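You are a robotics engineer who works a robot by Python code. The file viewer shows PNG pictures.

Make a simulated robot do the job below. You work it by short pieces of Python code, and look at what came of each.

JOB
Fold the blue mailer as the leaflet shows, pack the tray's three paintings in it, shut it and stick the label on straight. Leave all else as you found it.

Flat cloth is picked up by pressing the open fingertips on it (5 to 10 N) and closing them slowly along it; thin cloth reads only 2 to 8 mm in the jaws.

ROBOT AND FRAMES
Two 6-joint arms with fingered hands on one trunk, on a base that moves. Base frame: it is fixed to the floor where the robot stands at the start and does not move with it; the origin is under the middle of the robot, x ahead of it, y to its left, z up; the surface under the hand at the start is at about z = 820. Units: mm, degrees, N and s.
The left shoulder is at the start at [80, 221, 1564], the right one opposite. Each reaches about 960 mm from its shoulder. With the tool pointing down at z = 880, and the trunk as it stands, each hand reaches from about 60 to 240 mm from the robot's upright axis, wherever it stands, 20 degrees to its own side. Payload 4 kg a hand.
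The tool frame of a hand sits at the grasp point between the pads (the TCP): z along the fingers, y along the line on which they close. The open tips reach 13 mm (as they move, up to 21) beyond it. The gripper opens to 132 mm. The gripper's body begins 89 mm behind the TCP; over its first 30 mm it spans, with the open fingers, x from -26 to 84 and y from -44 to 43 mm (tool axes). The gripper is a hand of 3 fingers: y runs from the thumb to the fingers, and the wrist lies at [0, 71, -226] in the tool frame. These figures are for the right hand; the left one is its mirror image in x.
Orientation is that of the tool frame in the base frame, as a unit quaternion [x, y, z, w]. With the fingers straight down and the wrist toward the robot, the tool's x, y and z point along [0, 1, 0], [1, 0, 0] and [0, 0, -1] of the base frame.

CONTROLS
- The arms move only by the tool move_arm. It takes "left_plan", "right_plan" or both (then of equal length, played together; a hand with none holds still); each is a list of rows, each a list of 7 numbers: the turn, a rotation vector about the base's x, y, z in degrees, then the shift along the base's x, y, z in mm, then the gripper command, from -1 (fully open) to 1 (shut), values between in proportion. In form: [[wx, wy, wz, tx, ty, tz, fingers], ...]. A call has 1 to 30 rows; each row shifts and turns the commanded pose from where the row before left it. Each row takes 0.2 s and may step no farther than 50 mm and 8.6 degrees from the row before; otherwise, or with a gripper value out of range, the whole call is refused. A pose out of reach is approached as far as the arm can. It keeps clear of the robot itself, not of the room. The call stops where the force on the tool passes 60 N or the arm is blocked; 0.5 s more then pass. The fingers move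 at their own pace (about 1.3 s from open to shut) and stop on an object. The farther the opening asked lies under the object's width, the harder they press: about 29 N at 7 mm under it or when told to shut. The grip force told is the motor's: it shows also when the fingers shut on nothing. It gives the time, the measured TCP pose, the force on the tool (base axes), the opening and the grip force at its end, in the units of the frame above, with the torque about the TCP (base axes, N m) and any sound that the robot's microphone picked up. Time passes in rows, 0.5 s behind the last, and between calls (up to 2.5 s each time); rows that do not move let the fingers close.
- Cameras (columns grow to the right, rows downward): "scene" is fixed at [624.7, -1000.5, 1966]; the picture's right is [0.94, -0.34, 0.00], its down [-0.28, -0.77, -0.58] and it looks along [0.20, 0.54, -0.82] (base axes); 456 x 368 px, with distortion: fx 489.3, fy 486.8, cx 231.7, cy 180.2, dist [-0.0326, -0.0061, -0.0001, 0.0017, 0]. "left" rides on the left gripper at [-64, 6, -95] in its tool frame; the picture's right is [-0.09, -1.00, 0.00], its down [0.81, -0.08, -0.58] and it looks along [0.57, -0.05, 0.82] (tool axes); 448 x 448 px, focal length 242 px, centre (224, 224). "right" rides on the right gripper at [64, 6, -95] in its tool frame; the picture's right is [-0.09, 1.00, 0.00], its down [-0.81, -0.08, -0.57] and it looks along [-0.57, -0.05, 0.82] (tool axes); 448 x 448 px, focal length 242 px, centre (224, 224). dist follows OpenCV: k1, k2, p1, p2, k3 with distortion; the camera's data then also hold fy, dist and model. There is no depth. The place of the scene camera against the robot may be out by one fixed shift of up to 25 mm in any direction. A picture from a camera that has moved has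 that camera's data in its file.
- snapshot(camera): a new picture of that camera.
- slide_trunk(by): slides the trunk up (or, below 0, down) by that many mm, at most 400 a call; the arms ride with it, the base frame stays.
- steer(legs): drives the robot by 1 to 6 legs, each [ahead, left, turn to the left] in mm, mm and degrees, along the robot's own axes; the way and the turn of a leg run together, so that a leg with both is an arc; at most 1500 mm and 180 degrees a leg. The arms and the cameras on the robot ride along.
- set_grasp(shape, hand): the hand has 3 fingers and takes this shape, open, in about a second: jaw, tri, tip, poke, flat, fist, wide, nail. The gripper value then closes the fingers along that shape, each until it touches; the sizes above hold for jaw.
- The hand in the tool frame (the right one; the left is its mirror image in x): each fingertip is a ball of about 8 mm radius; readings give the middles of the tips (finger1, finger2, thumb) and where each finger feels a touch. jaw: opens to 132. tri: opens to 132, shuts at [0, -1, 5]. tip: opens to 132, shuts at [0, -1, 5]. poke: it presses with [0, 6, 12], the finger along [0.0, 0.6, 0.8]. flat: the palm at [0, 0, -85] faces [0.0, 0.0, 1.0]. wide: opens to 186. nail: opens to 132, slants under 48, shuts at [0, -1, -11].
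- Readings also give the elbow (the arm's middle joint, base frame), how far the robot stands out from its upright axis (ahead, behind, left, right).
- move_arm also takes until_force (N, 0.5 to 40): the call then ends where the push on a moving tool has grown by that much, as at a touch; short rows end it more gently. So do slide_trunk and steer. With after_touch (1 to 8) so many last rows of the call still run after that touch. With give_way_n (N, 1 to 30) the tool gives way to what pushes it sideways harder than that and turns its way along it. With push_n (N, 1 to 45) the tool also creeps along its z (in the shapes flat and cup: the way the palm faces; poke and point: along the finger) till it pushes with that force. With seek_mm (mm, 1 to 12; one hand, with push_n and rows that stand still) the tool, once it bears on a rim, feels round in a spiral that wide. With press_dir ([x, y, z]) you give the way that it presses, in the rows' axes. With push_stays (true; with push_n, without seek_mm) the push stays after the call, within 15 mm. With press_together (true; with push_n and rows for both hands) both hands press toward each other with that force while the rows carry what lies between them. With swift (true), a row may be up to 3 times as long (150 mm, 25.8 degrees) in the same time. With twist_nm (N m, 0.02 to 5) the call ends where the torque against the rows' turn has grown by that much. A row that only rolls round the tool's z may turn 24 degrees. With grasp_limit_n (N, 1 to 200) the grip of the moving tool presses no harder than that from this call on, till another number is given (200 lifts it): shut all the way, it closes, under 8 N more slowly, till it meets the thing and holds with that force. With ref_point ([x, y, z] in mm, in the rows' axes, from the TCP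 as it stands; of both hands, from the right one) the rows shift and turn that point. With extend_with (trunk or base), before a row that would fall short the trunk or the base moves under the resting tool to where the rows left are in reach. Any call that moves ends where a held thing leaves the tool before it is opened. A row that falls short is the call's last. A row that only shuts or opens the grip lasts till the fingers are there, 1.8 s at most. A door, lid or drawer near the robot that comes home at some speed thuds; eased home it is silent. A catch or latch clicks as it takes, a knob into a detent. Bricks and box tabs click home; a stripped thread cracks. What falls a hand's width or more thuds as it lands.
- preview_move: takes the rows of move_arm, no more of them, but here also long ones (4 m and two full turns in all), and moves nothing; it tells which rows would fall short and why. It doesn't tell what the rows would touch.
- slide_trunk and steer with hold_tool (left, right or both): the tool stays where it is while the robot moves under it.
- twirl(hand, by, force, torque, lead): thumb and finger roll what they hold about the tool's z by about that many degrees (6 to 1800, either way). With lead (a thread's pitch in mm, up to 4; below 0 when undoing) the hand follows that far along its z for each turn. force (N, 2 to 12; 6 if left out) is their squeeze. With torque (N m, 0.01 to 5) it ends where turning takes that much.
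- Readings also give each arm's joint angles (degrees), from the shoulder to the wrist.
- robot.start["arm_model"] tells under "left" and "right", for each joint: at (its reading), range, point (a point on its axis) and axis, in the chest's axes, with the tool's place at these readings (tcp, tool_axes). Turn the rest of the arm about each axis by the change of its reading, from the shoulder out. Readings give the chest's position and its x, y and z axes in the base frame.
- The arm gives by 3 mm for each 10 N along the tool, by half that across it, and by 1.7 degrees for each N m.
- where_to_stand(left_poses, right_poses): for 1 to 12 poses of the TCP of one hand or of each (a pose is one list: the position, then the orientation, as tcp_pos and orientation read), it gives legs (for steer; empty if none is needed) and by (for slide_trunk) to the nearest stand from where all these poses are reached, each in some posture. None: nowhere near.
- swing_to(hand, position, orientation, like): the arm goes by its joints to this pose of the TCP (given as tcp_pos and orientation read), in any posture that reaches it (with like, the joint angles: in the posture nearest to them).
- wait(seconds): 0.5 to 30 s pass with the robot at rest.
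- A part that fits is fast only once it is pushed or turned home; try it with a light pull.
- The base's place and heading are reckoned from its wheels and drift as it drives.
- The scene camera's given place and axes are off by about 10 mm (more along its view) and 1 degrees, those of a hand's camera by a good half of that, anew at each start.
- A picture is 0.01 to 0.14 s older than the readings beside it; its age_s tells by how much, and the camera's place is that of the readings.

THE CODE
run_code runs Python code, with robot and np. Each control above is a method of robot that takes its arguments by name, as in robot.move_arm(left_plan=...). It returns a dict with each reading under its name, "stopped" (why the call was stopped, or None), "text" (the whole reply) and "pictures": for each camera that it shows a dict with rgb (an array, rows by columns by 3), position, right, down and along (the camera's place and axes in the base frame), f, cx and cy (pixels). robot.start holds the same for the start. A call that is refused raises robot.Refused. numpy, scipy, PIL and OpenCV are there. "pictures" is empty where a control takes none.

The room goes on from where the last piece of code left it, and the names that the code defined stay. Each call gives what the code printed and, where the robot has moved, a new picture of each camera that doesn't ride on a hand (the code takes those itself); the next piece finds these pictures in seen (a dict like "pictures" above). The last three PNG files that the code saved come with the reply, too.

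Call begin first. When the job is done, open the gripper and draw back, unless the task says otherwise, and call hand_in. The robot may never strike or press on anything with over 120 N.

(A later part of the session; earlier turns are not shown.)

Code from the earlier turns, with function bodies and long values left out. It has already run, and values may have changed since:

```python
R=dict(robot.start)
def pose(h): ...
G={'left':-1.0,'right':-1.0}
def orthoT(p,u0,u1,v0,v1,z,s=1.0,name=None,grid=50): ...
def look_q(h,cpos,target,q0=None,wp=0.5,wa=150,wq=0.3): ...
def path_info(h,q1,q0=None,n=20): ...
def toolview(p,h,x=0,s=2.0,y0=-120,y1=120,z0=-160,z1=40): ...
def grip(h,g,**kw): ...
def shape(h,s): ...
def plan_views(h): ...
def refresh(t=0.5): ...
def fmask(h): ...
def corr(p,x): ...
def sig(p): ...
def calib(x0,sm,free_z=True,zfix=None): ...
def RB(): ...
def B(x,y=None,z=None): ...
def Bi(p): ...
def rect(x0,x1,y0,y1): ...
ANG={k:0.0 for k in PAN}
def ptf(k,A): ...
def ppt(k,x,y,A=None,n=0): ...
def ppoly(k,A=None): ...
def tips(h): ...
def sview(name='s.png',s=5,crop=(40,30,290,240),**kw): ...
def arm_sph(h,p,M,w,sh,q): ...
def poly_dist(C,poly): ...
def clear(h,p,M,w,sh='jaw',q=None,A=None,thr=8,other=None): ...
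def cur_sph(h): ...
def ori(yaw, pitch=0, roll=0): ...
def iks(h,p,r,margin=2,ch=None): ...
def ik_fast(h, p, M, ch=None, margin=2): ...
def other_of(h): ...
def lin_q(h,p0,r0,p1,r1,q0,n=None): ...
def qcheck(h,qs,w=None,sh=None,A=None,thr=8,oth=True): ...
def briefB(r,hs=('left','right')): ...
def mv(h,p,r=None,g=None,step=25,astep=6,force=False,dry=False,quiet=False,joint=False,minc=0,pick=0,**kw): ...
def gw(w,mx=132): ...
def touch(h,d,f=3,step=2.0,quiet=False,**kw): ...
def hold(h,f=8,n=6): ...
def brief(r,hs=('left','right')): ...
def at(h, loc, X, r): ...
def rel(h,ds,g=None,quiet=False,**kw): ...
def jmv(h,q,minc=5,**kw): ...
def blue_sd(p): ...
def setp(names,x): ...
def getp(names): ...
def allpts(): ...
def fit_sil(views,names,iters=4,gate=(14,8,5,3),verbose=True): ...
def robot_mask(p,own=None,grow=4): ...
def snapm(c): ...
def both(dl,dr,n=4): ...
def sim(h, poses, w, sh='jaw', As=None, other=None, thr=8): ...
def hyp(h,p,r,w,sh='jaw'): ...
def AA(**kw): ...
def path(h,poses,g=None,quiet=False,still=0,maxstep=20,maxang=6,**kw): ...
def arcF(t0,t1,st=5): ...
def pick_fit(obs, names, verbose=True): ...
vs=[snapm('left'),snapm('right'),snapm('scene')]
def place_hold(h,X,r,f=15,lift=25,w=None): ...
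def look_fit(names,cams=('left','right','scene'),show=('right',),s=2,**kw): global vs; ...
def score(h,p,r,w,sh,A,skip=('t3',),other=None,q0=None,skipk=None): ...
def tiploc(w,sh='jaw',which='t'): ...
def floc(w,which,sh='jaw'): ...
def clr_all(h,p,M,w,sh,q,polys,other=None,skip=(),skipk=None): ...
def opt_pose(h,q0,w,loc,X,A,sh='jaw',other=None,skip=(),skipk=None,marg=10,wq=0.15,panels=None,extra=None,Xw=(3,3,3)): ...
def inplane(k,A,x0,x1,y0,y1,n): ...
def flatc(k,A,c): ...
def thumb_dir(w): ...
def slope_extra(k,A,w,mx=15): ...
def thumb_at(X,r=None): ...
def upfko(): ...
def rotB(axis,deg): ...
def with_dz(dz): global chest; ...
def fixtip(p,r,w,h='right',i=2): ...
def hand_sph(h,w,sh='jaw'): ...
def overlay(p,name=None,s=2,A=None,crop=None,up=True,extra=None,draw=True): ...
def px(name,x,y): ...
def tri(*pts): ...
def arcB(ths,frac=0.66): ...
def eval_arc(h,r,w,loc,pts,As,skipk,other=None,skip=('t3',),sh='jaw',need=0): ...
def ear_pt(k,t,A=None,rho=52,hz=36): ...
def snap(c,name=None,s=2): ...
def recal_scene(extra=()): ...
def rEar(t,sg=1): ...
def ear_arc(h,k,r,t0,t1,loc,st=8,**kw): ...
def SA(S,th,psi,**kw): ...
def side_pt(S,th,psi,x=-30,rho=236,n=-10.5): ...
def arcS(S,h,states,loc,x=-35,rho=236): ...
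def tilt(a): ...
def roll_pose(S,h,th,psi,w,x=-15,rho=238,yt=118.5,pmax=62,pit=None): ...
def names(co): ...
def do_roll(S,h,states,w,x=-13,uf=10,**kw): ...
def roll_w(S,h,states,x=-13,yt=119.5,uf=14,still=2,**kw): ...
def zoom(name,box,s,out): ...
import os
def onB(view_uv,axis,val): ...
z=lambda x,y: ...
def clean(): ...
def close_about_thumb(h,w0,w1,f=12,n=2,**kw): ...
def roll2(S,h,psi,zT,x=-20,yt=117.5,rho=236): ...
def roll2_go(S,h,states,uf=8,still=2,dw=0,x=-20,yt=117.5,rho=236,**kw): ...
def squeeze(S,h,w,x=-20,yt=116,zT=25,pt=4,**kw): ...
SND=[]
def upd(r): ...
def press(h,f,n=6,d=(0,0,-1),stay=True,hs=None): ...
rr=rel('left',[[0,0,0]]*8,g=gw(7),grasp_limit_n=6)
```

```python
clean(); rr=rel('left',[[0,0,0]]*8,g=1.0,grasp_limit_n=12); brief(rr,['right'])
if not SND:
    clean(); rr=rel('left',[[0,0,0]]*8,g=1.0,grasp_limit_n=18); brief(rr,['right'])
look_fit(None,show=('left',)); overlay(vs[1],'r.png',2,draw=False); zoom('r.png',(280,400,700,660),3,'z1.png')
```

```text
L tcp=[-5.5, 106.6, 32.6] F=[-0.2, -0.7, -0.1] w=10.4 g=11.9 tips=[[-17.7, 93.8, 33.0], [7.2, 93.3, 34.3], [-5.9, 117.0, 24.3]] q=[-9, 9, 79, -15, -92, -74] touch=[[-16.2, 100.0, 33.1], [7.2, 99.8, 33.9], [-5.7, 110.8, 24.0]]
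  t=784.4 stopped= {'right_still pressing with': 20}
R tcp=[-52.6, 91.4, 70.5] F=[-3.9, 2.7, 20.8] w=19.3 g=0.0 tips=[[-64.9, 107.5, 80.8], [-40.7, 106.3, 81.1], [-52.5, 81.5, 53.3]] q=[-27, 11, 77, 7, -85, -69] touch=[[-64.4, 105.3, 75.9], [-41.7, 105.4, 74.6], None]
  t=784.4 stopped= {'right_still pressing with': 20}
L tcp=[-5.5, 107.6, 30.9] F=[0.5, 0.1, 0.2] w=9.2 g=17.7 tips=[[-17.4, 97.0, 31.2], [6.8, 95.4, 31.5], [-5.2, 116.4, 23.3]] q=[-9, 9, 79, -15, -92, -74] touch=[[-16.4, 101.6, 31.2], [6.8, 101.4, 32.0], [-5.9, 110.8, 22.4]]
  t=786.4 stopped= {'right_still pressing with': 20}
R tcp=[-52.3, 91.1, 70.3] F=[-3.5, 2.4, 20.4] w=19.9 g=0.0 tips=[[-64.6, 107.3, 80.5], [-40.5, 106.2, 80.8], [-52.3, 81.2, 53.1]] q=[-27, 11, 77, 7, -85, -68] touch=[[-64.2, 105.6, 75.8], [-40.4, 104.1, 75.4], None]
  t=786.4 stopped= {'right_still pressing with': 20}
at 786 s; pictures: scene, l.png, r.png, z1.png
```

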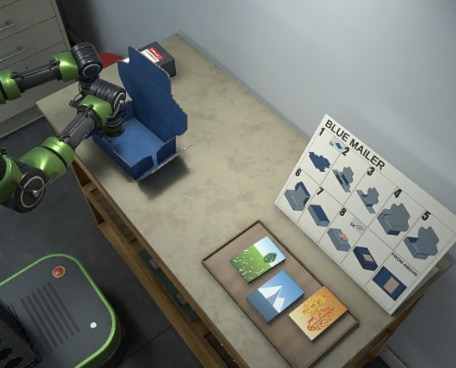

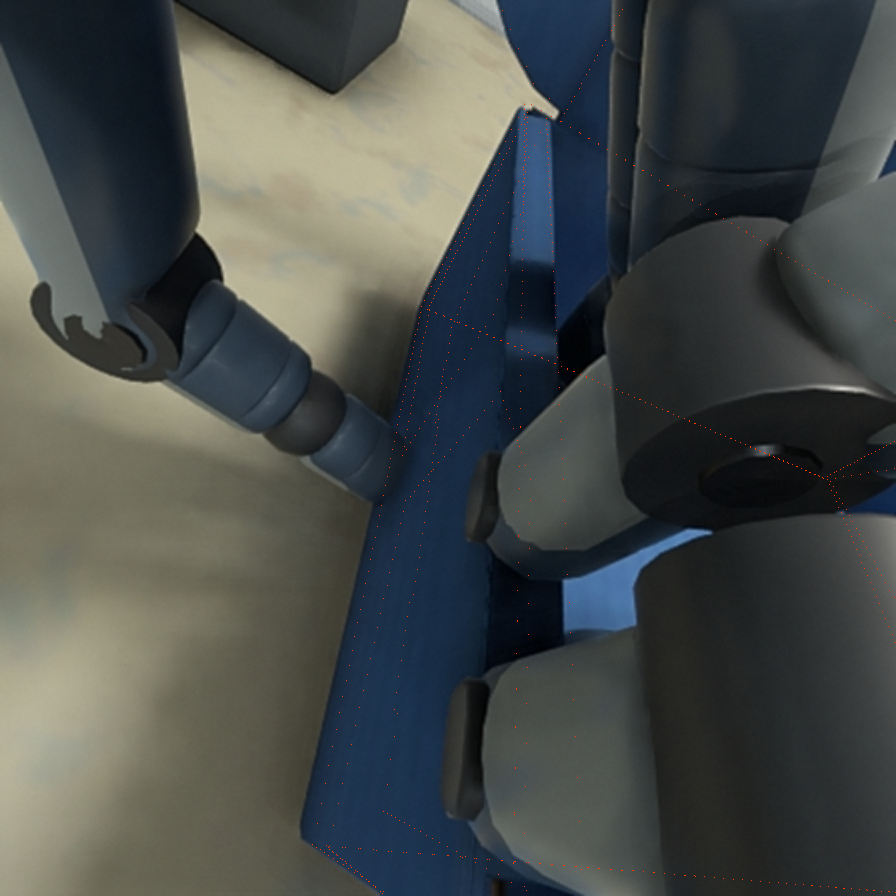

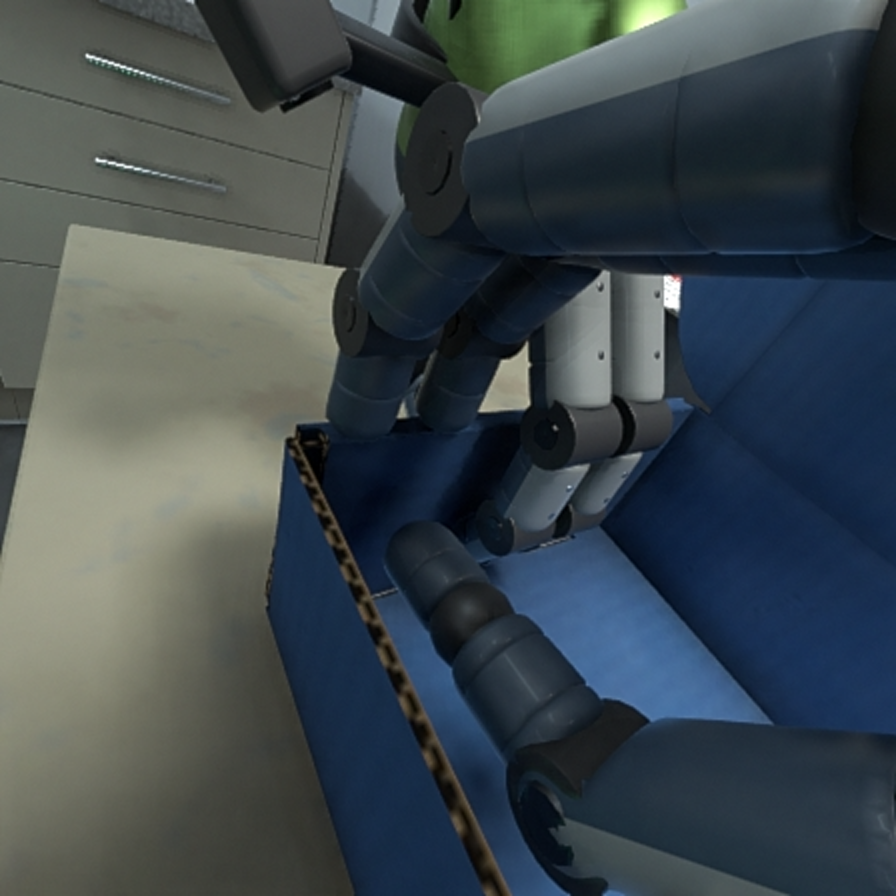

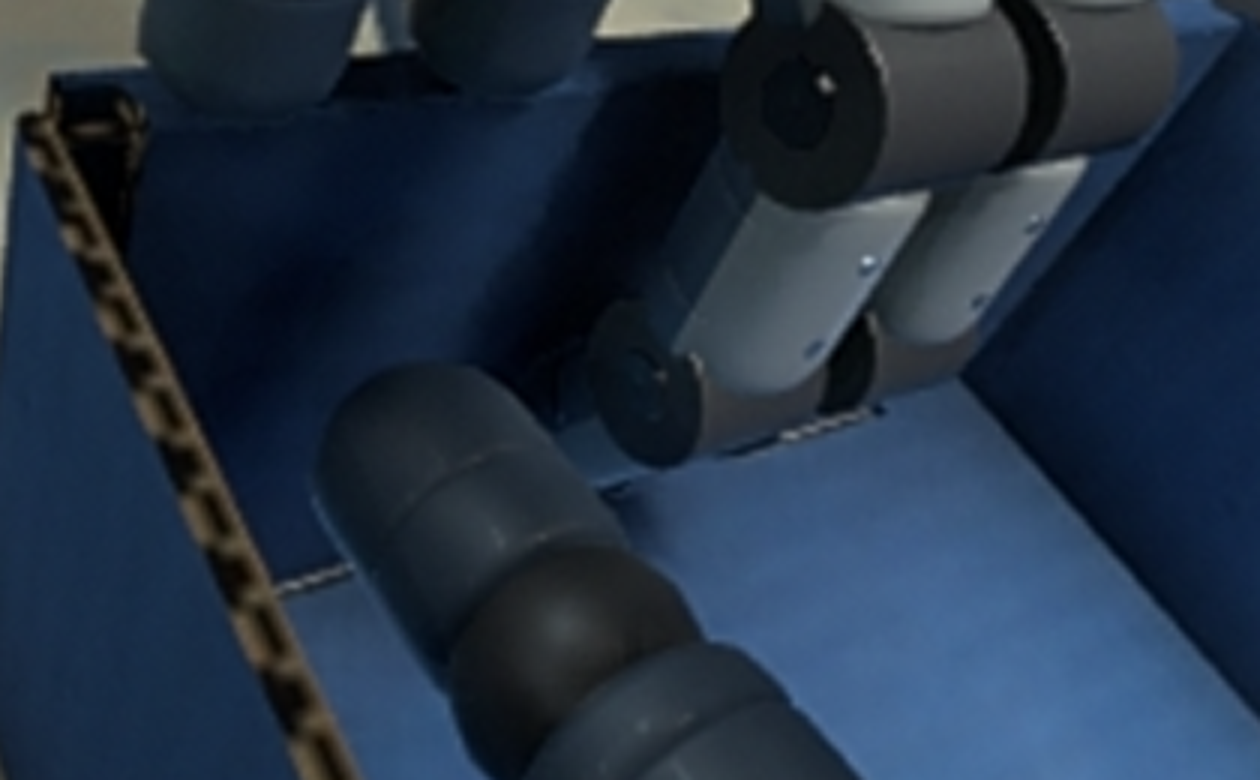

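```python
clean(); rr=rel('left',[[0,0,0]]*6,g=1.0,grasp_limit_n=200); brief(rr,['right'])
v1=snap('right'); overlay(v1,'r.png',2,draw=False); zoom('r.png',(280,400,700,660),3,'z1.png')
clean(); rr=rel('left',[[0,0,0]]*6,g=gw(40)); brief(rr,['right'])
look_fit(None,show=()); overlay(vs[1],'r.png',2,draw=False); zoom('r.png',(280,400,700,660),3,'z2.png'); zoom('r.png',(280,400,700,660),3,'z2.png')
os.utime('z1.png'); overlay(vs[0],'l.png',2,draw=False)
```

```text
L tcp=[-5.4, 107.6, 30.6] F=[0.7, 0.5, 0.0] w=9.0 g=29.2 tips=[[-17.4, 97.1, 30.9], [6.3, 96.4, 30.6], [-5.2, 116.8, 23.2]] q=[-9, 9, 79, -15, -92, -74] touch=[[-16.7, 103.4, 30.6], [5.5, 101.4, 31.0], [-4.6, 111.0, 23.3]]
  t=787.7 stopped= {'right_still pressing with': 20}
R tcp=[-52.1, 90.2, 70.3] F=[-3.2, 1.6, 19.8] w=19.3 g=0.0 tips=[[-64.4, 106.4, 80.5], [-40.2, 105.2, 80.8], [-52.1, 80.3, 53.1]] q=[-27, 11, 77, 7, -85, -69] touch=[[-63.3, 105.4, 75.3], [-41.4, 105.5, 74.9], None]
  t=787.7 stopped= {'right_still pressing with': 20}
SOUND: heard: click, click
L tcp=[-5.2, 106.5, 33.4] F=[-0.1, 0.0, -0.5] w=40.4 g=0.0 tips=[[-16.7, 78.8, 39.8], [7.1, 80.6, 40.1], [-5.3, 131.0, 17.8]] q=[-9, 9, 79, -15, -92, -74]
  t=790.3 stopped= {'right_still pressing with': 20, 'heard': 'click, click'}
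R tcp=[-52.2, 90.1, 70.0] F=[-2.4, 1.1, 19.1] w=20.4 g=0.0 tips=[[-64.4, 106.3, 80.2], [-40.3, 105.1, 80.5], [-52.2, 80.2, 52.8]] q=[-27, 11, 77, 7, -85, -69] touch=[[-64.0, 106.0, 74.9], [-40.7, 105.0, 74.3], None]
  t=790.3 stopped= {'right_still pressing with': 20, 'heard': 'click, click'}
at 790 s; pictures: scene, z1.png, z2.png, l.png
```

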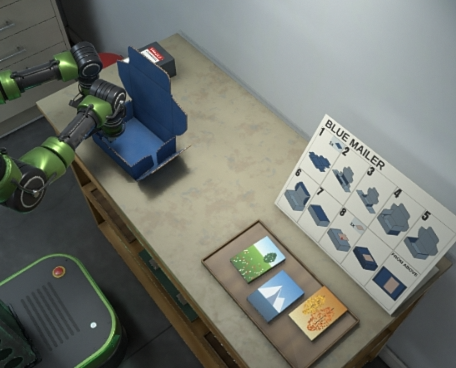

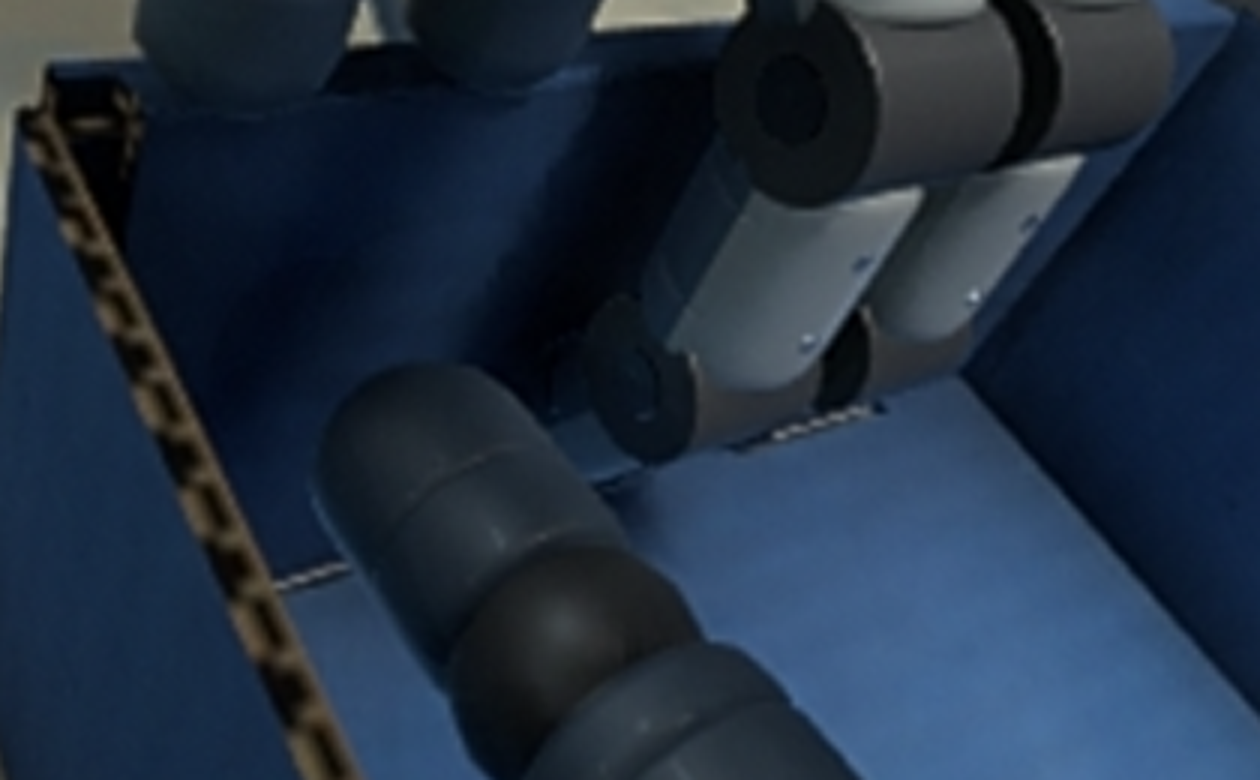

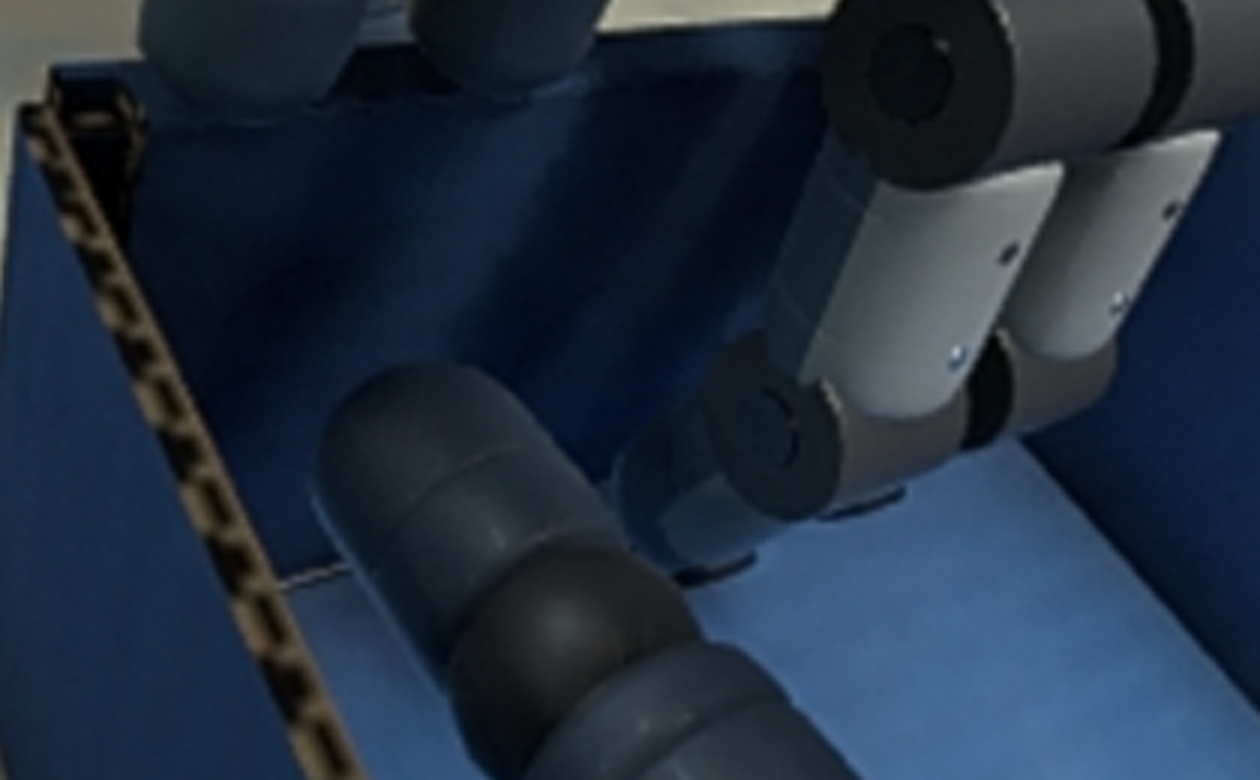

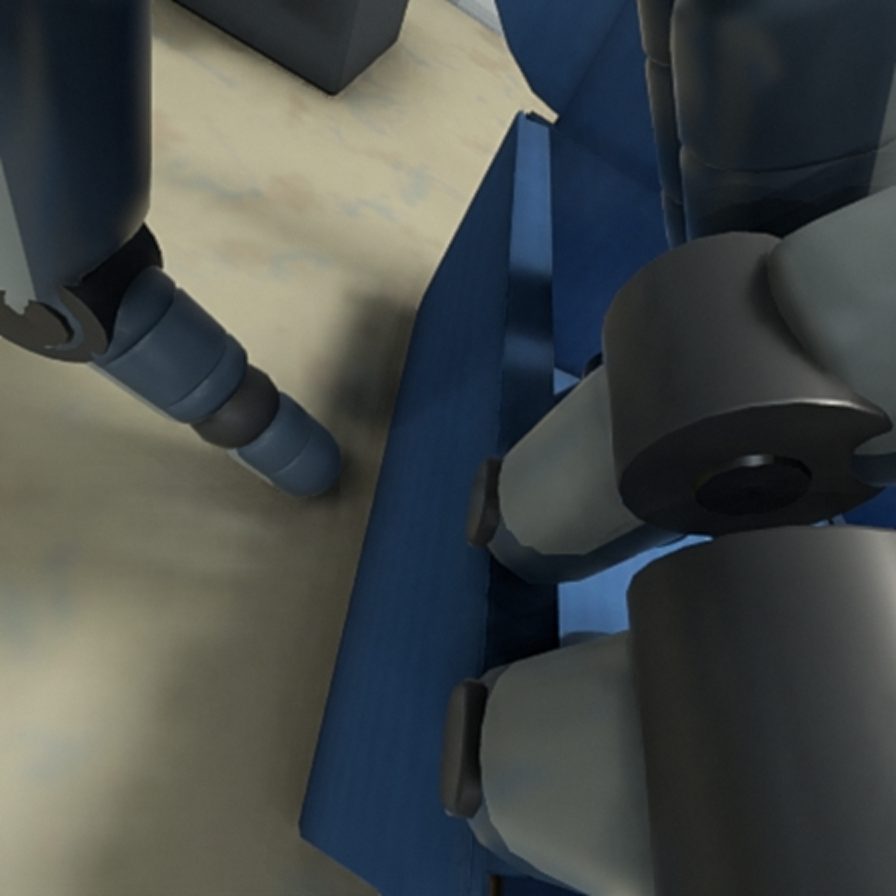

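```python
SND.clear(); clean()
rel('right',[[0,0,4]]*4+[[0,-15,4]]*4)
ANG.update(sideL=90,brL=90,inL=90)
p,r=pose('left'); d=-r.apply([0,0,1]); path('left',[(p+[0,0,30],r),(p+[0,0,75]+RB().apply([-10,10,0]),r)],until_force=4)
look_fit(None,show=()); overlay(vs[1],'r.png',2,draw=False); overlay(vs[0],'l.png',2,draw=False)
```

```text
R tcp=[-51.6, 30.0, 93.8] F=[0.1, -0.4, -0.3] w=19.5 g=0.0 tips=[[-63.4, 44.8, 103.3], [-39.5, 45.0, 102.6], [-51.6, 19.9, 76.7]] q=[-20, 8, 86, 7, -92, -75]
  t=792.4 stopped= 
L tcp=[-16.3, 115.1, 104.9] F=[-0.1, -0.2, -0.1] w=40.4 g=0.1 tips=[[-27.9, 87.4, 111.3], [-4.1, 89.1, 111.6], [-16.3, 139.6, 89.3]] q=[-8, 6, 94, -15, -104, -79]
  t=796.6 stopped=
at 797 s; pictures: scene, r.png, l.png
```

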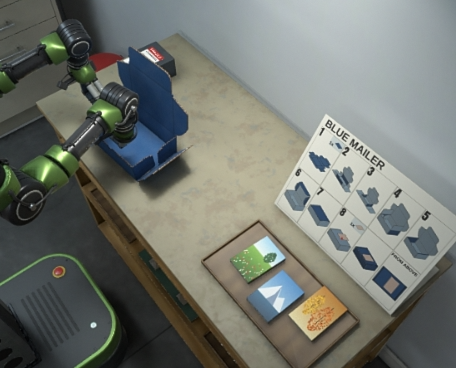

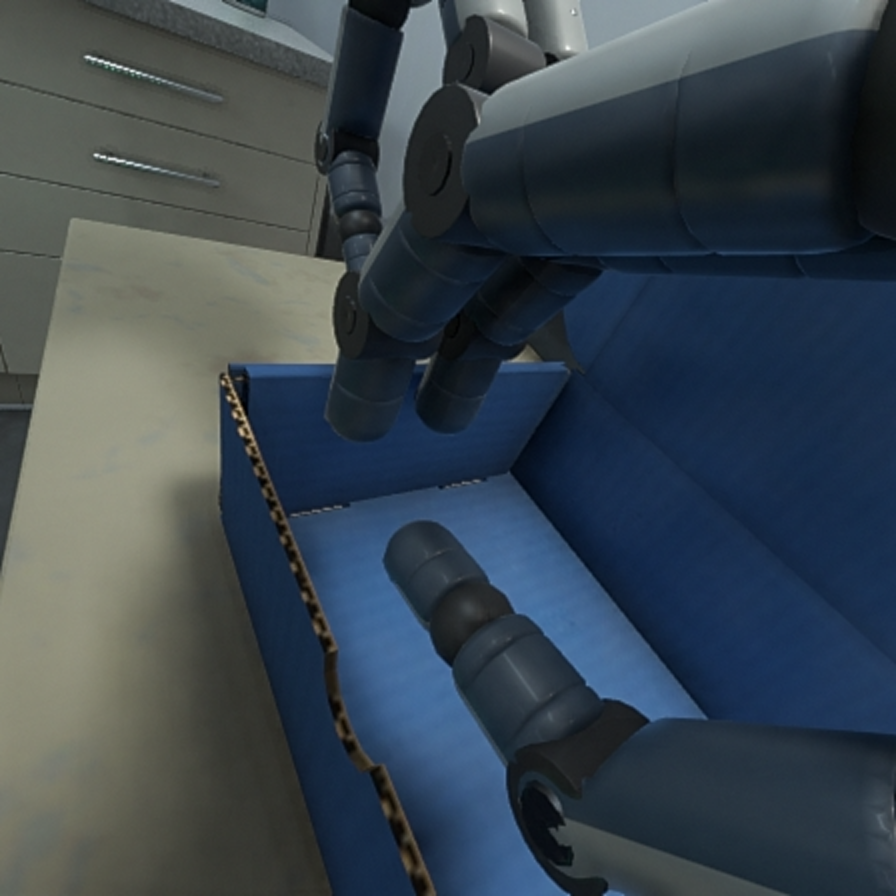

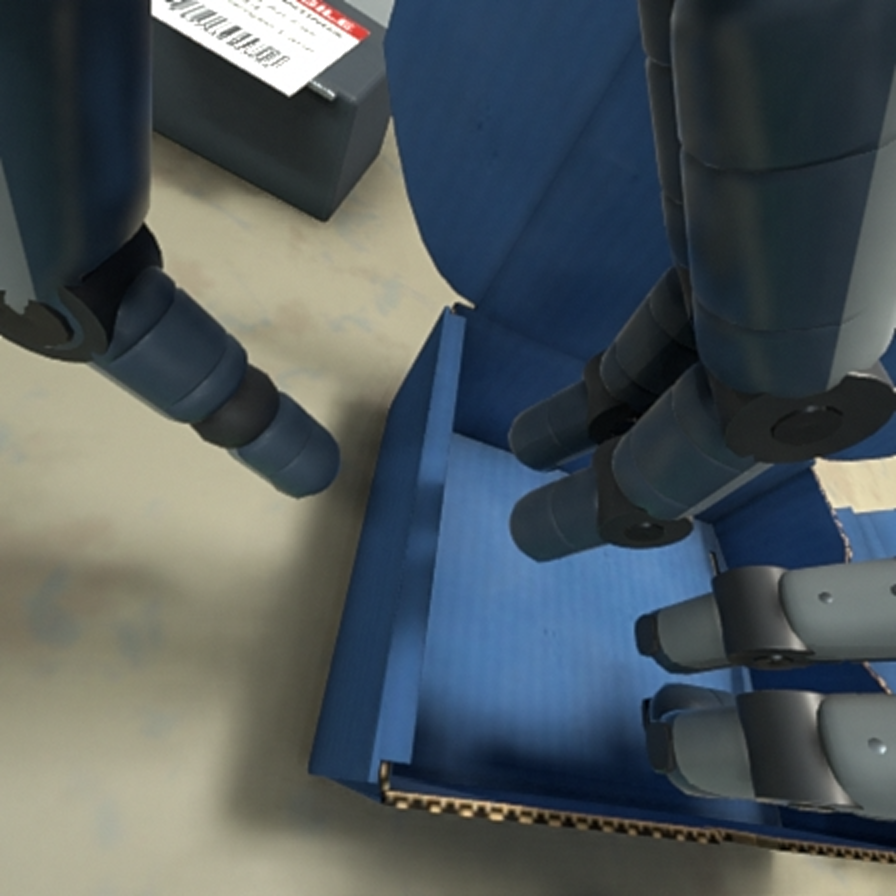

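```python
pick_fit([(*px('l.png',385,797),'front',(-147,106)),(*px('l.png',860,850),'front',(-147,106),(-147,-106)),(*px('l.png',312,772),'base',(-77,110)),(*px('l.png',388,412),'base',(77,110)),(*px('l.png',448,310),'sideL',(77,180)),(*px('l.png',376,783),'sideL',(-77,180)),
 (*px('l.png',500,447),'base',(76,100),(76,-100)),(*px('r.png',512,472),'base',(76,101)),(*px('r.png',700,712),'base',(76,100),(76,-100)),(*px('r.png',225,376),'front',(-147,106)),(*px('r.png',425,890),'front',(-147,106),(-147,-106)),(*px('r.png',800,575),'back',(148,100),(148,-100))],['u','v','a','front','back'])
mv('right',B(-30,-40,190),ori(90,55),minc=8)
mv('right',B(-25,-255,190),ori(90,62),minc=8)
grip('right',gw(60))
r=ori(90,62); mv('right',at('right',floc(60,'f'),(-15,-228,108),r),r,minc=3)
look_fit(None,show=('left','right','scene'))
```

```text
{'u': 628.4, 'v': -214.7, 'a': 5.8, 'front': 88.1, 'back': 86.6} [-0.8  1.  -0.4  1.8 -0.9 -0.6  1.  -1.1 -0.3 -1.9  1.3 -2.  -0.7 -2.2
  0.4  2.9 -2.9  0.8  0. ]
  lin clear: {'other': (23, 'f2', 'f2')} [  -6.   11.   95.   16. -106.  -86.]
R tcp=[-31.0, -40.1, 190.2] F=[0.0, 1.0, 0.2] w=19.5 g=0.0 tips=[[-43.1, -27.0, 201.6], [-19.2, -26.2, 200.9], [-30.8, -47.9, 171.9]] q=[-6, 11, 96, 15, -106, -86]
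  t=798.2 stopped= 
R tcp=[-25.3, -253.3, 191.0] F=[-1.0, 0.2, 0.0] w=19.5 g=0.1 tips=[[-37.6, -241.7, 203.9], [-13.7, -240.8, 203.4], [-25.1, -258.7, 171.9]] q=[21, 20, 79, 21, -108, -113]
  t=801.2 stopped= 
R tcp=[-14.8, -252.9, 77.5] F=[0.4, -0.1, 0.1] w=59.6 g=0.0 tips=[[-27.0, -231.1, 109.2], [-2.5, -230.7, 109.0], [-14.1, -267.4, 40.5]] q=[20, 24, 53, 20, -88, -119]
  t=803.7 stopped=
at 804 s; pictures: scene, l.png, r.png, s.png
```

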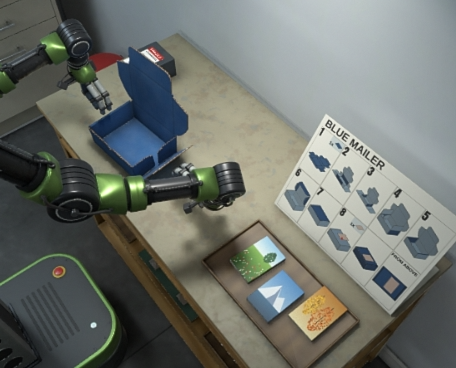

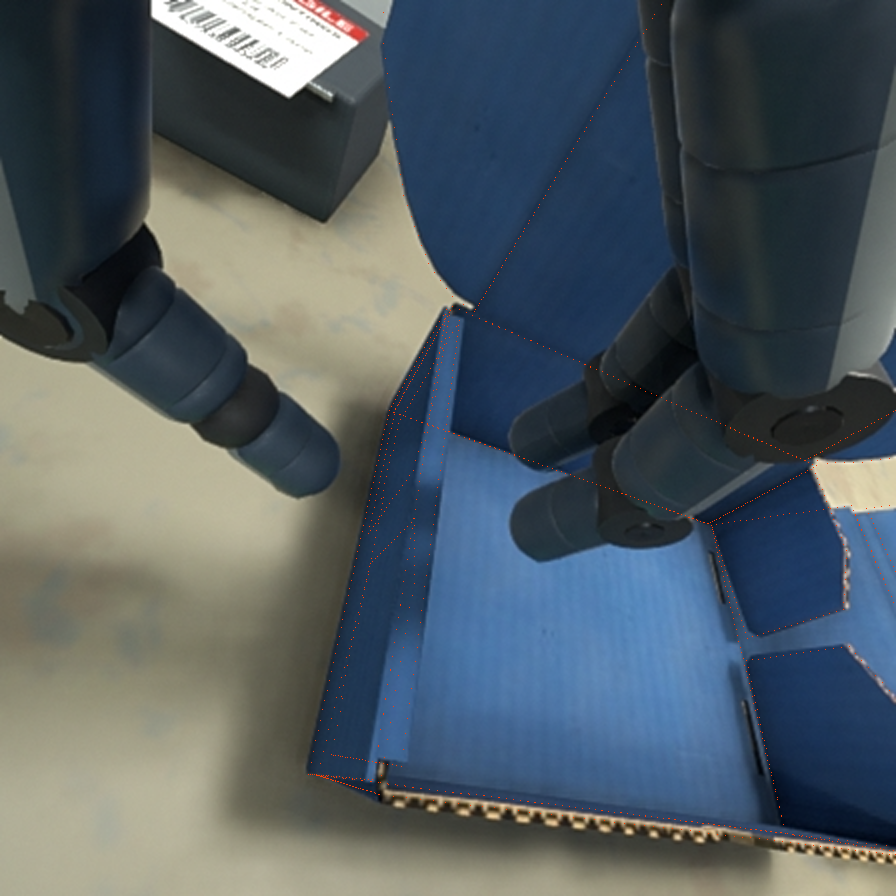

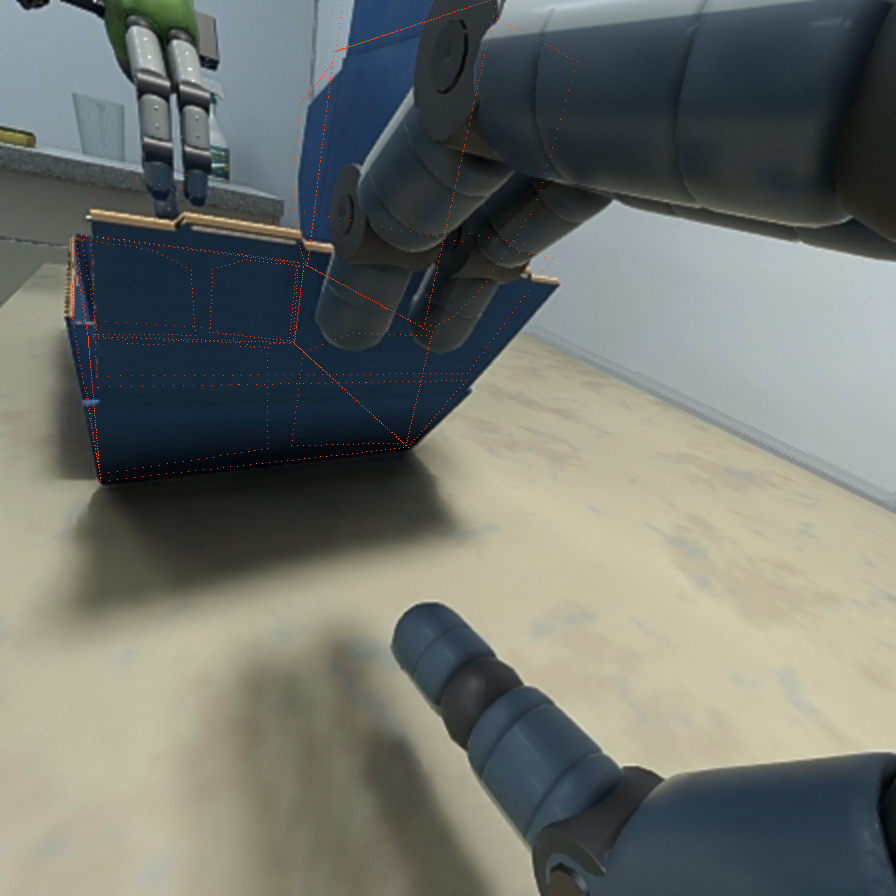

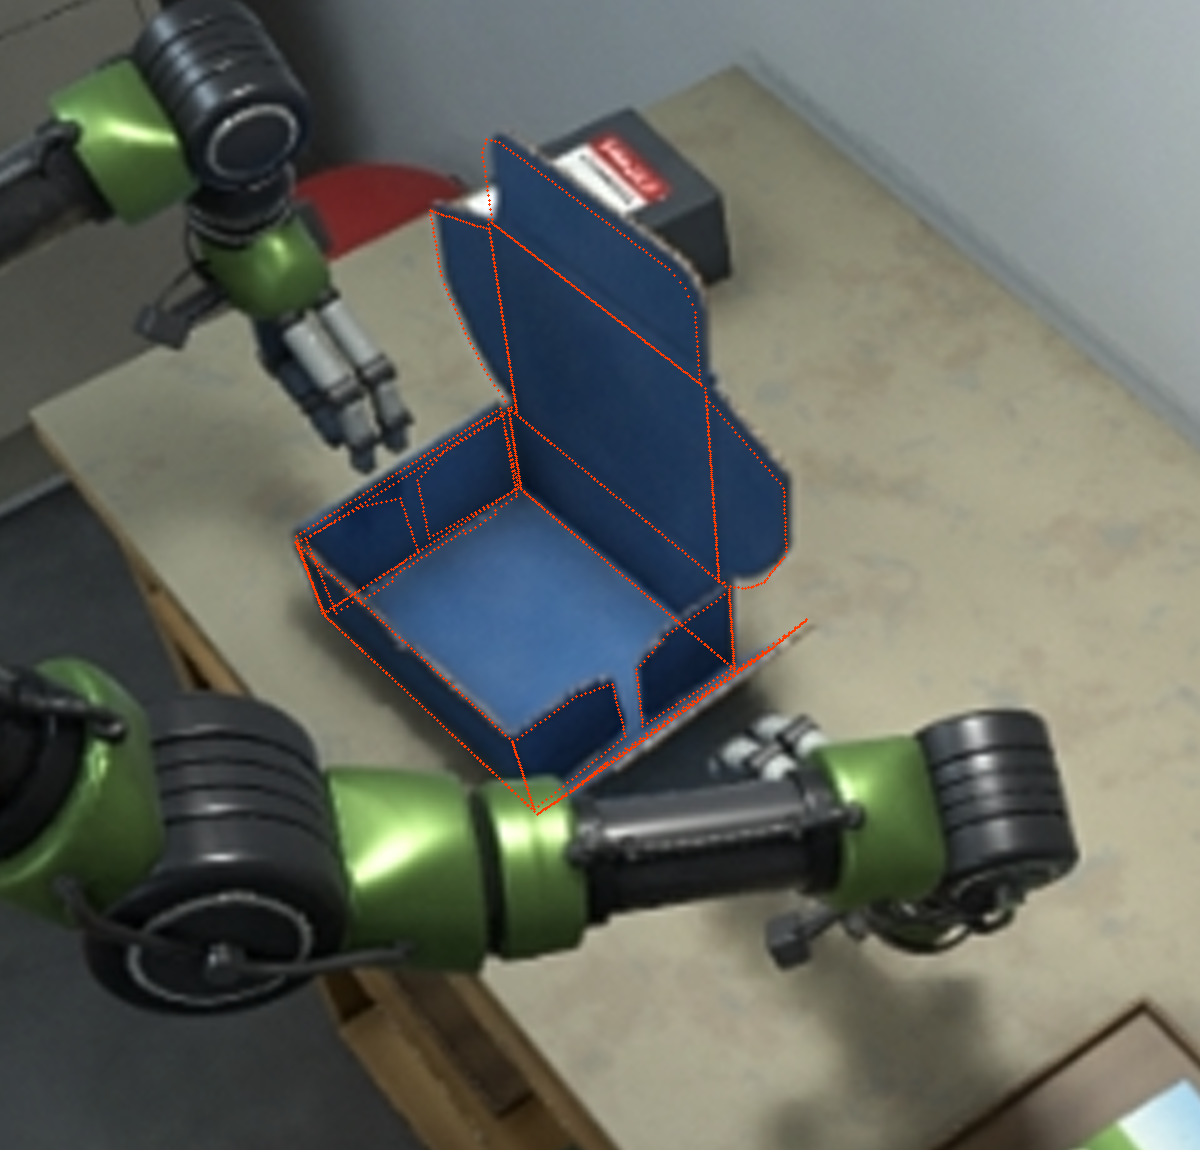

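```python
ANG['sideR']=50
rh=ori(-178,0,8); ph=B(0,54,19)
print(Bi(ph+rh.apply([0,0,-200])).round()); sim('left',[(B(0,54,90),rh),(ph,rh)],42,thr=12)
oth=hyp('left',ph,rh,42)
for th,ps,w_ in [(50,3,60),(70,3,60),(90,3,60),(90,45,60),(90,75,60),(90,90,60)]:
    q_=roll_pose('R','right',th,ps,w_,x=-13,yt=118); print(th,ps,q_[3].round(),end=' '); sim('right',[q_[:2]],w_,As=[SA('R',th,ps)],other=oth,thr=5)
for ps,zT in [(103,50),(114,47),(124,43),(138,37),(156,29),(170,25)]:
    q_=roll2('R','right',ps,zT,x=-13); print(ps,np.round(q_[2:]),end=' '); sim('right',[q_[:2]],q_[2],As=[SA('R',90,ps)],other=oth,thr=5)
```

```text
[ -1.  82. 217.]
0 [ 0. 54. 90.] [ -19    2   96  -14  -59 -146] {}
1 [ 0. 54. 19.] [ -19    3   83  -16  -47 -143] {'base': (1.1, 'f3'), 'front': (10.2, 'f1'), 'table': (4.1, 'f3')}
50 3 [ -13. -234.   30.] 0 [ -13. -219.   66.] [  17   23   54   20  -86 -116] {'inR': (-6.9, 'f2')}
70 3 [ -13. -196.   54.] 0 [ -13. -181.   91.] [  13   19   64   21  -91 -110] {'inR': (0.2, 'f3')}
90 3 [ -13. -152.   64.] 0 [ -13. -137.  101.] [   8   16   70   21  -92 -105] {'inR': (0.2, 'f3')}
90 45 [ -13. -119.   58.] 0 [ -13. -101.   94.] [  2  14  74  17 -90 -98] {'sideR': (1.0, 't3'), 'inR': (0.2, 'f3')}
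90 75 [ -13. -119.   55.] 0 [-13. -90.  82.] [ -8  13  80  -2 -93 -89] {'sideR': (0.8, 't3'), 'inR': (0.2, 'f3')}
90 90 [ -13. -119.   48.] 0 [-13. -87.  72.] [-12  13  79  -9 -93 -85] {'sideR': (0.7, 't3'), 'inR': (0.2, 'f3'), 'other': (29, 'f2', 'cam')}
103 [52. 22.] 0 [-13. -86.  67.] [-16  14  78 -18 -95 -81] {'feR': (4.5, 't3'), 'sideR': (-0.3, 't3'), 'inR': (0.2, 'f3'), 'other': (23, 'f1', 'cam')}
114 [49. 17.] 0 [-13. -86.  61.] [-19  15  76 -23 -96 -79] {'feR': (4.5, 't3'), 'sideR': (-0.3, 't3'), 'inR': (0.2, 'f3'), 'other': (20, 'f1', 'cam')}
124 [46. 13.] 0 [-13. -87.  54.] [-21  16  74 -26 -96 -77] {'feR': (4.5, 't3'), 'sideR': (-0.3, 't3'), 'inR': (0.4, 'f3'), 'other': (21, 'f1', 'cam')}
138 [39.  9.] 0 [-13. -90.  45.] [-22  16  71 -30 -96 -75] {'feR': (4.5, 't3'), 'sideR': (-0.3, 't3'), 'inR': (0.0, 'f3'), 'other': (29, 'f1', 'cam')}
156 [29.  6.] 0 [-13. -96.  35.] [-23  17  68 -32 -95 -74] {'feR': (4.5, 't3'), 'sideR': (-0.3, 't3'), 'inR': (0.0, 'f3'), 'other': (23, 'whouse', 'whouse')}
170 [19.  4.] 0 [ -13. -101.   30.] [-23  17  66 -34 -95 -73] {'feR': (4.5, 't3'), 'sideR': (-0.3, 't3'), 'inR': (-0.0, 'f3'), 'other': (20, 'whouse', 'whouse')}
at 804 s; pictures: none, as the robot has not moved
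```

```python
clean()
mv('left',B(-25,70,125),ori(-135,12,4),minc=5)
mv('left',B(3,54,100),rh,minc=5); grip('left',gw(40))
mv('left',B(3,54,28),rh,minc=2,quiet=True)
touch('left',[0,0,-16],3,1.5); press('left',18)
do_roll('R','right',[(46,3),(53,3),(60,3),(70,3),(80,3),(90,3)],60,yt=118)
do_roll('R','right',[(90,15),(90,25),(90,35),(90,45)],60,yt=118)
look_fit(None,show=('left','right'))
```

```text
L tcp=[-26.3, 69.1, 126.6] F=[-0.1, 0.6, 0.3] w=40.4 g=0.1 tips=[[-54.6, 57.1, 126.0], [-36.6, 41.5, 128.2], [-6.5, 88.0, 116.8]] q=[-20, 6, 99, -25, -91, -110]
  t=806.3 stopped= 
L tcp=[3.6, 54.7, 99.0] F=[-0.3, 0.3, 0.5] w=40.4 g=0.1 tips=[[-24.6, 64.4, 91.8], [-22.3, 41.1, 96.0], [32.4, 55.1, 95.0]] q=[-19, 2, 97, -13, -60, -148]
  t=808.5 stopped= 
L tcp=[2.5, 56.0, 19.8] F=[-0.6, -0.5, 1.2] w=40.7 g=0.0 tips=[[-25.8, 65.8, 12.6], [-23.5, 42.4, 16.8], [31.3, 56.5, 15.7]] q=[-19, 3, 82, -15, -47, -144]
  t=812.2 stopped=stopped in row 9 (left hand): the force on the tool changed by as much as was asked; the c 
L tcp=[3.5, 54.7, 18.6] F=[-3.0, 1.8, 16.2] w=40.5 g=0.0 tips=[[-24.8, 64.5, 11.8], [-22.6, 41.1, 15.9], [33.2, 54.7, 14.2]] q=[-19, 4, 81, -15, -48, -144] touch=[[-25.5, 67.7, 3.8], None, [36.3, 58.3, 2.7]]
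  t=814.0 stopped= {'left_still pressing with': 18}
R tcp=[-12.9, -135.8, 100.0] F=[-0.2, -1.3, -0.2] w=59.4 g=0.0 tips=[[-25.0, -113.7, 131.5], [-1.1, -113.0, 130.7], [-12.2, -150.8, 63.2]] q=[8, 16, 70, 21, -91, -104] touch=[None, [1.9, -103.6, 126.7], None]
  t=820.0 stopped= {'left_still pressing with': 18}
R tcp=[-11.9, -99.9, 95.2] F=[-0.1, -3.6, 1.2] w=59.6 g=0.1 tips=[[-24.3, -75.4, 124.8], [0.8, -75.6, 125.3], [-11.0, -117.7, 59.7]] q=[2, 14, 73, 17, -90, -99] touch=[None, [0.6, -66.7, 120.6], None]
  t=822.2 stopped= {'left_still pressing with': 18}
at 822 s; pictures: scene, l.png, r.png
```

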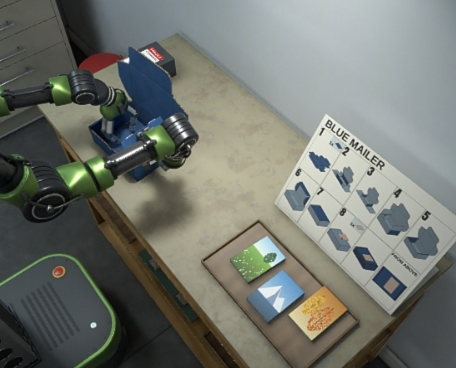

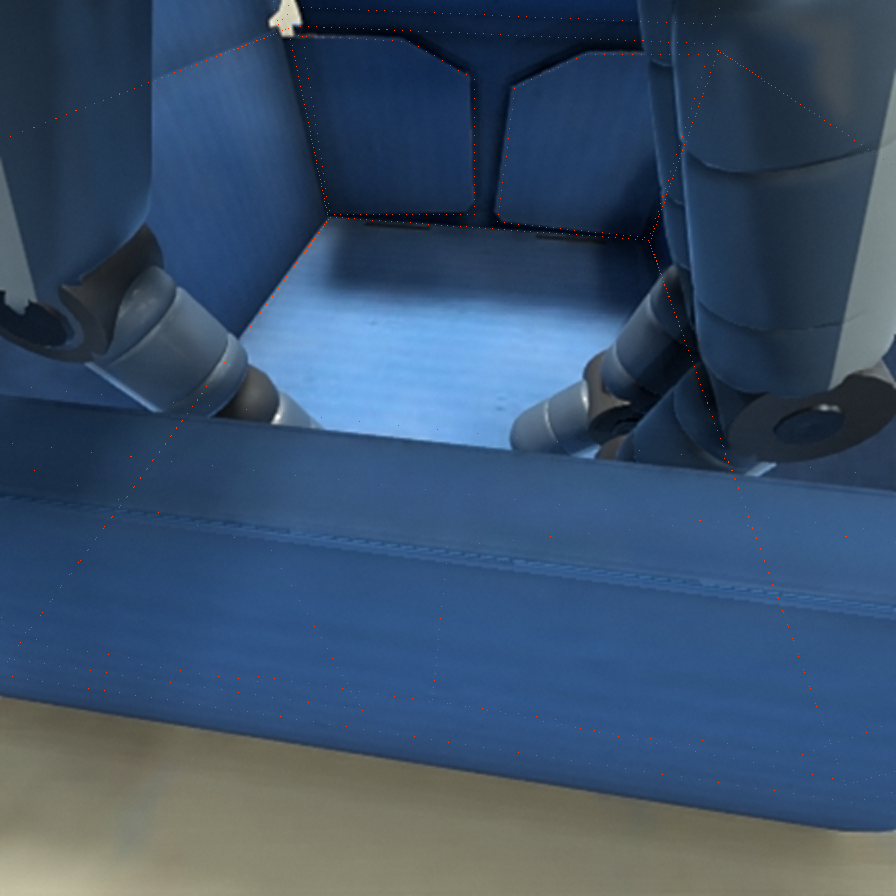

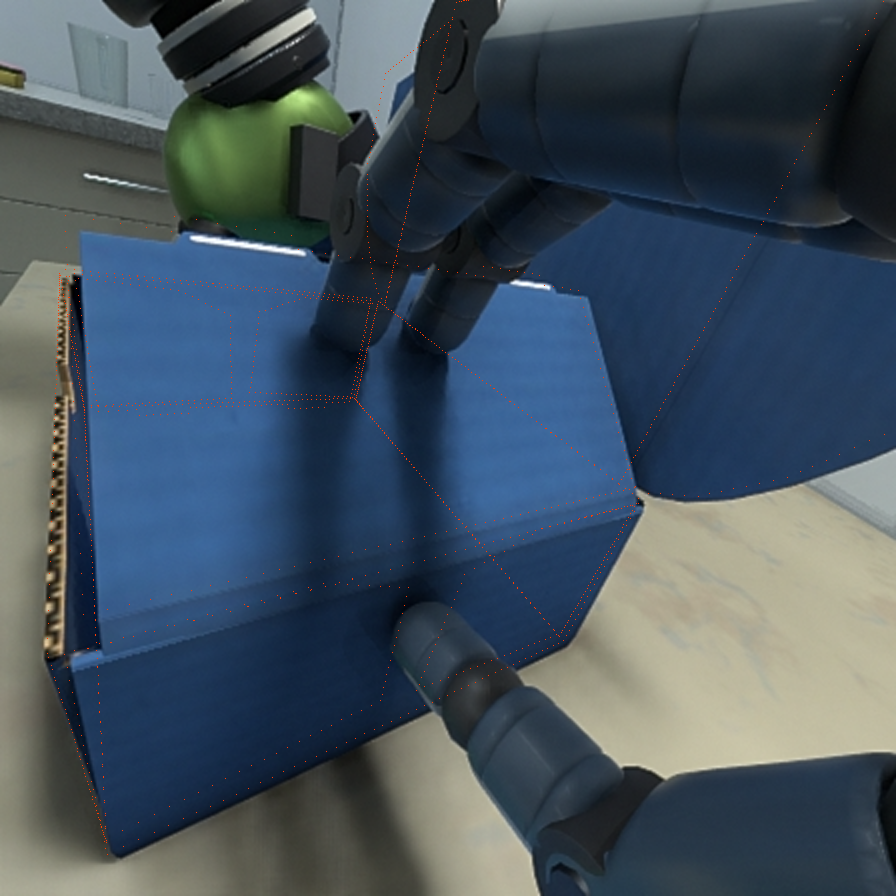

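```python
do_roll('R','right',[(90,55),(90,65),(90,75),(90,85)],60,yt=118)
roll2_go('R','right',[(94,50),(103,50)],x=-13,yt=118,grasp_limit_n=200)
roll2_go('R','right',[(114,47),(124,43)],x=-13,yt=118)
look_fit(None,show=('right',))
```

```text
R tcp=[-12.3, -87.6, 74.9] F=[-0.1, -0.4, 2.0] w=59.1 g=0.0 tips=[[-24.5, -52.0, 90.7], [0.6, -53.1, 92.3], [-11.6, -118.3, 49.8]] q=[-11, 14, 79, -7, -93, -86] touch=[[-21.8, -47.1, 82.7], [2.3, -47.6, 82.4], None]
  t=824.3 stopped= {'left_still pressing with': 18}
want w 52.9 pitch 21.9
R tcp=[-13.0, -87.9, 68.2] F=[-0.5, -2.0, 2.2] w=49.2 g=1.0 tips=[[-25.5, -57.5, 75.1], [-1.3, -57.5, 75.3], [-12.6, -118.0, 51.9]] q=[-16, 14, 78, -18, -95, -81] touch=[[-25.1, -53.7, 67.2], [-2.1, -54.5, 66.4], [-12.9, -110.2, 51.5]]
  t=826.5 stopped= {'left_still pressing with': 18}
want w 46.3 pitch 12.9
R tcp=[-14.5, -85.5, 53.4] F=[0.9, -2.4, 3.7] w=46.2 g=0.9 tips=[[-26.9, -55.1, 55.1], [-2.6, -55.3, 55.4], [-14.3, -117.2, 41.5]] q=[-21, 16, 74, -26, -96, -77] touch=[[-27.7, -58.0, 49.9], [-3.8, -57.4, 49.0], [-14.1, -108.8, 41.7]]
  t=828.3 stopped= {'left_still pressing with': 18}
at 828 s; pictures: scene, r.png
```

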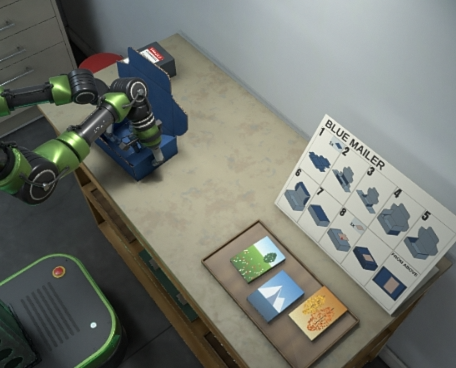

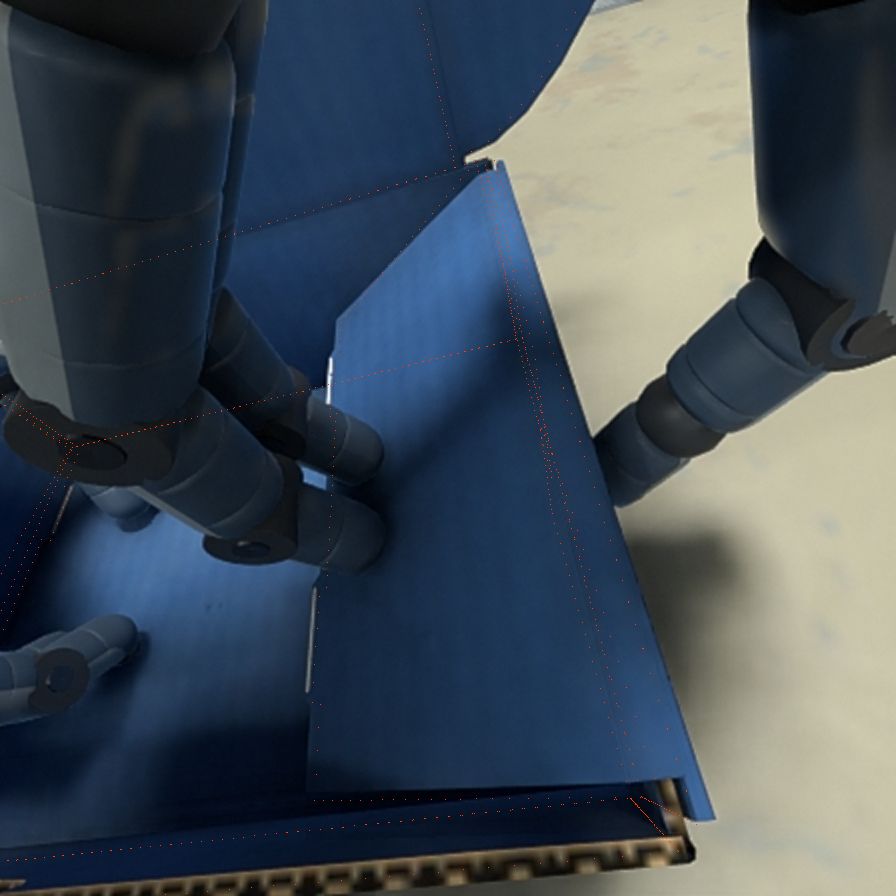

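```python
rr=roll2_go('R','right',[(131,40),(138,37)],x=-11,yt=118)
if not rr['stopped']: rr=roll2_go('R','right',[(147,33),(156,29)],x=-9,yt=118)
if not rr['stopped']: rr=roll2_go('R','right',[(166,26)],x=-7,yt=118)
look_fit(None,show=('right',));overlay(vs[0],'l.png',2,draw=False)
```

```text
want w 39.7 pitch 8.9
R tcp=[-10.5, -89.9, 44.8] F=[-1.6, -1.0, 3.2] w=37.0 g=1.8 tips=[[-22.3, -64.7, 43.1], [1.2, -64.4, 43.1], [-11.0, -115.8, 36.4]] q=[-22, 17, 70, -30, -96, -75] touch=[[-22.9, -68.9, 38.2], [0.4, -68.6, 38.9], [-10.6, -108.7, 37.4]]
  t=830.2 stopped= {'left_still pressing with': 18}
want w 29.4 pitch 6.3
R tcp=[-8.7, -95.3, 36.0] F=[-1.6, -2.2, 5.0] w=26.9 g=1.6 tips=[[-20.8, -75.4, 33.3], [3.7, -75.1, 33.6], [-8.9, -116.8, 29.1]] q=[-22, 18, 67, -32, -94, -74] touch=[[-20.8, -81.8, 30.6], [2.7, -81.1, 30.5], [-8.9, -108.0, 28.9]]
  t=832.0 stopped= {'left_still pressing with': 18}
want w 22.6 pitch 4.6
R tcp=[-7.7, -98.0, 34.2] F=[-2.3, 1.7, 6.6] w=24.4 g=16.2 tips=[[-19.7, -80.8, 31.9], [4.2, -80.8, 32.5], [-7.6, -116.6, 30.9]] q=[-23, 18, 66, -33, -94, -73] touch=[[-19.3, -85.5, 30.5], [3.2, -85.6, 30.6], [-8.5, -109.5, 29.8]]
  t=833.7 stopped=stopped in row 4 (right hand): the force on the tool changed by as much as was asked; the  {'left_still pressing with': 18}
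at 834 s; pictures: scene, r.png, l.png
```

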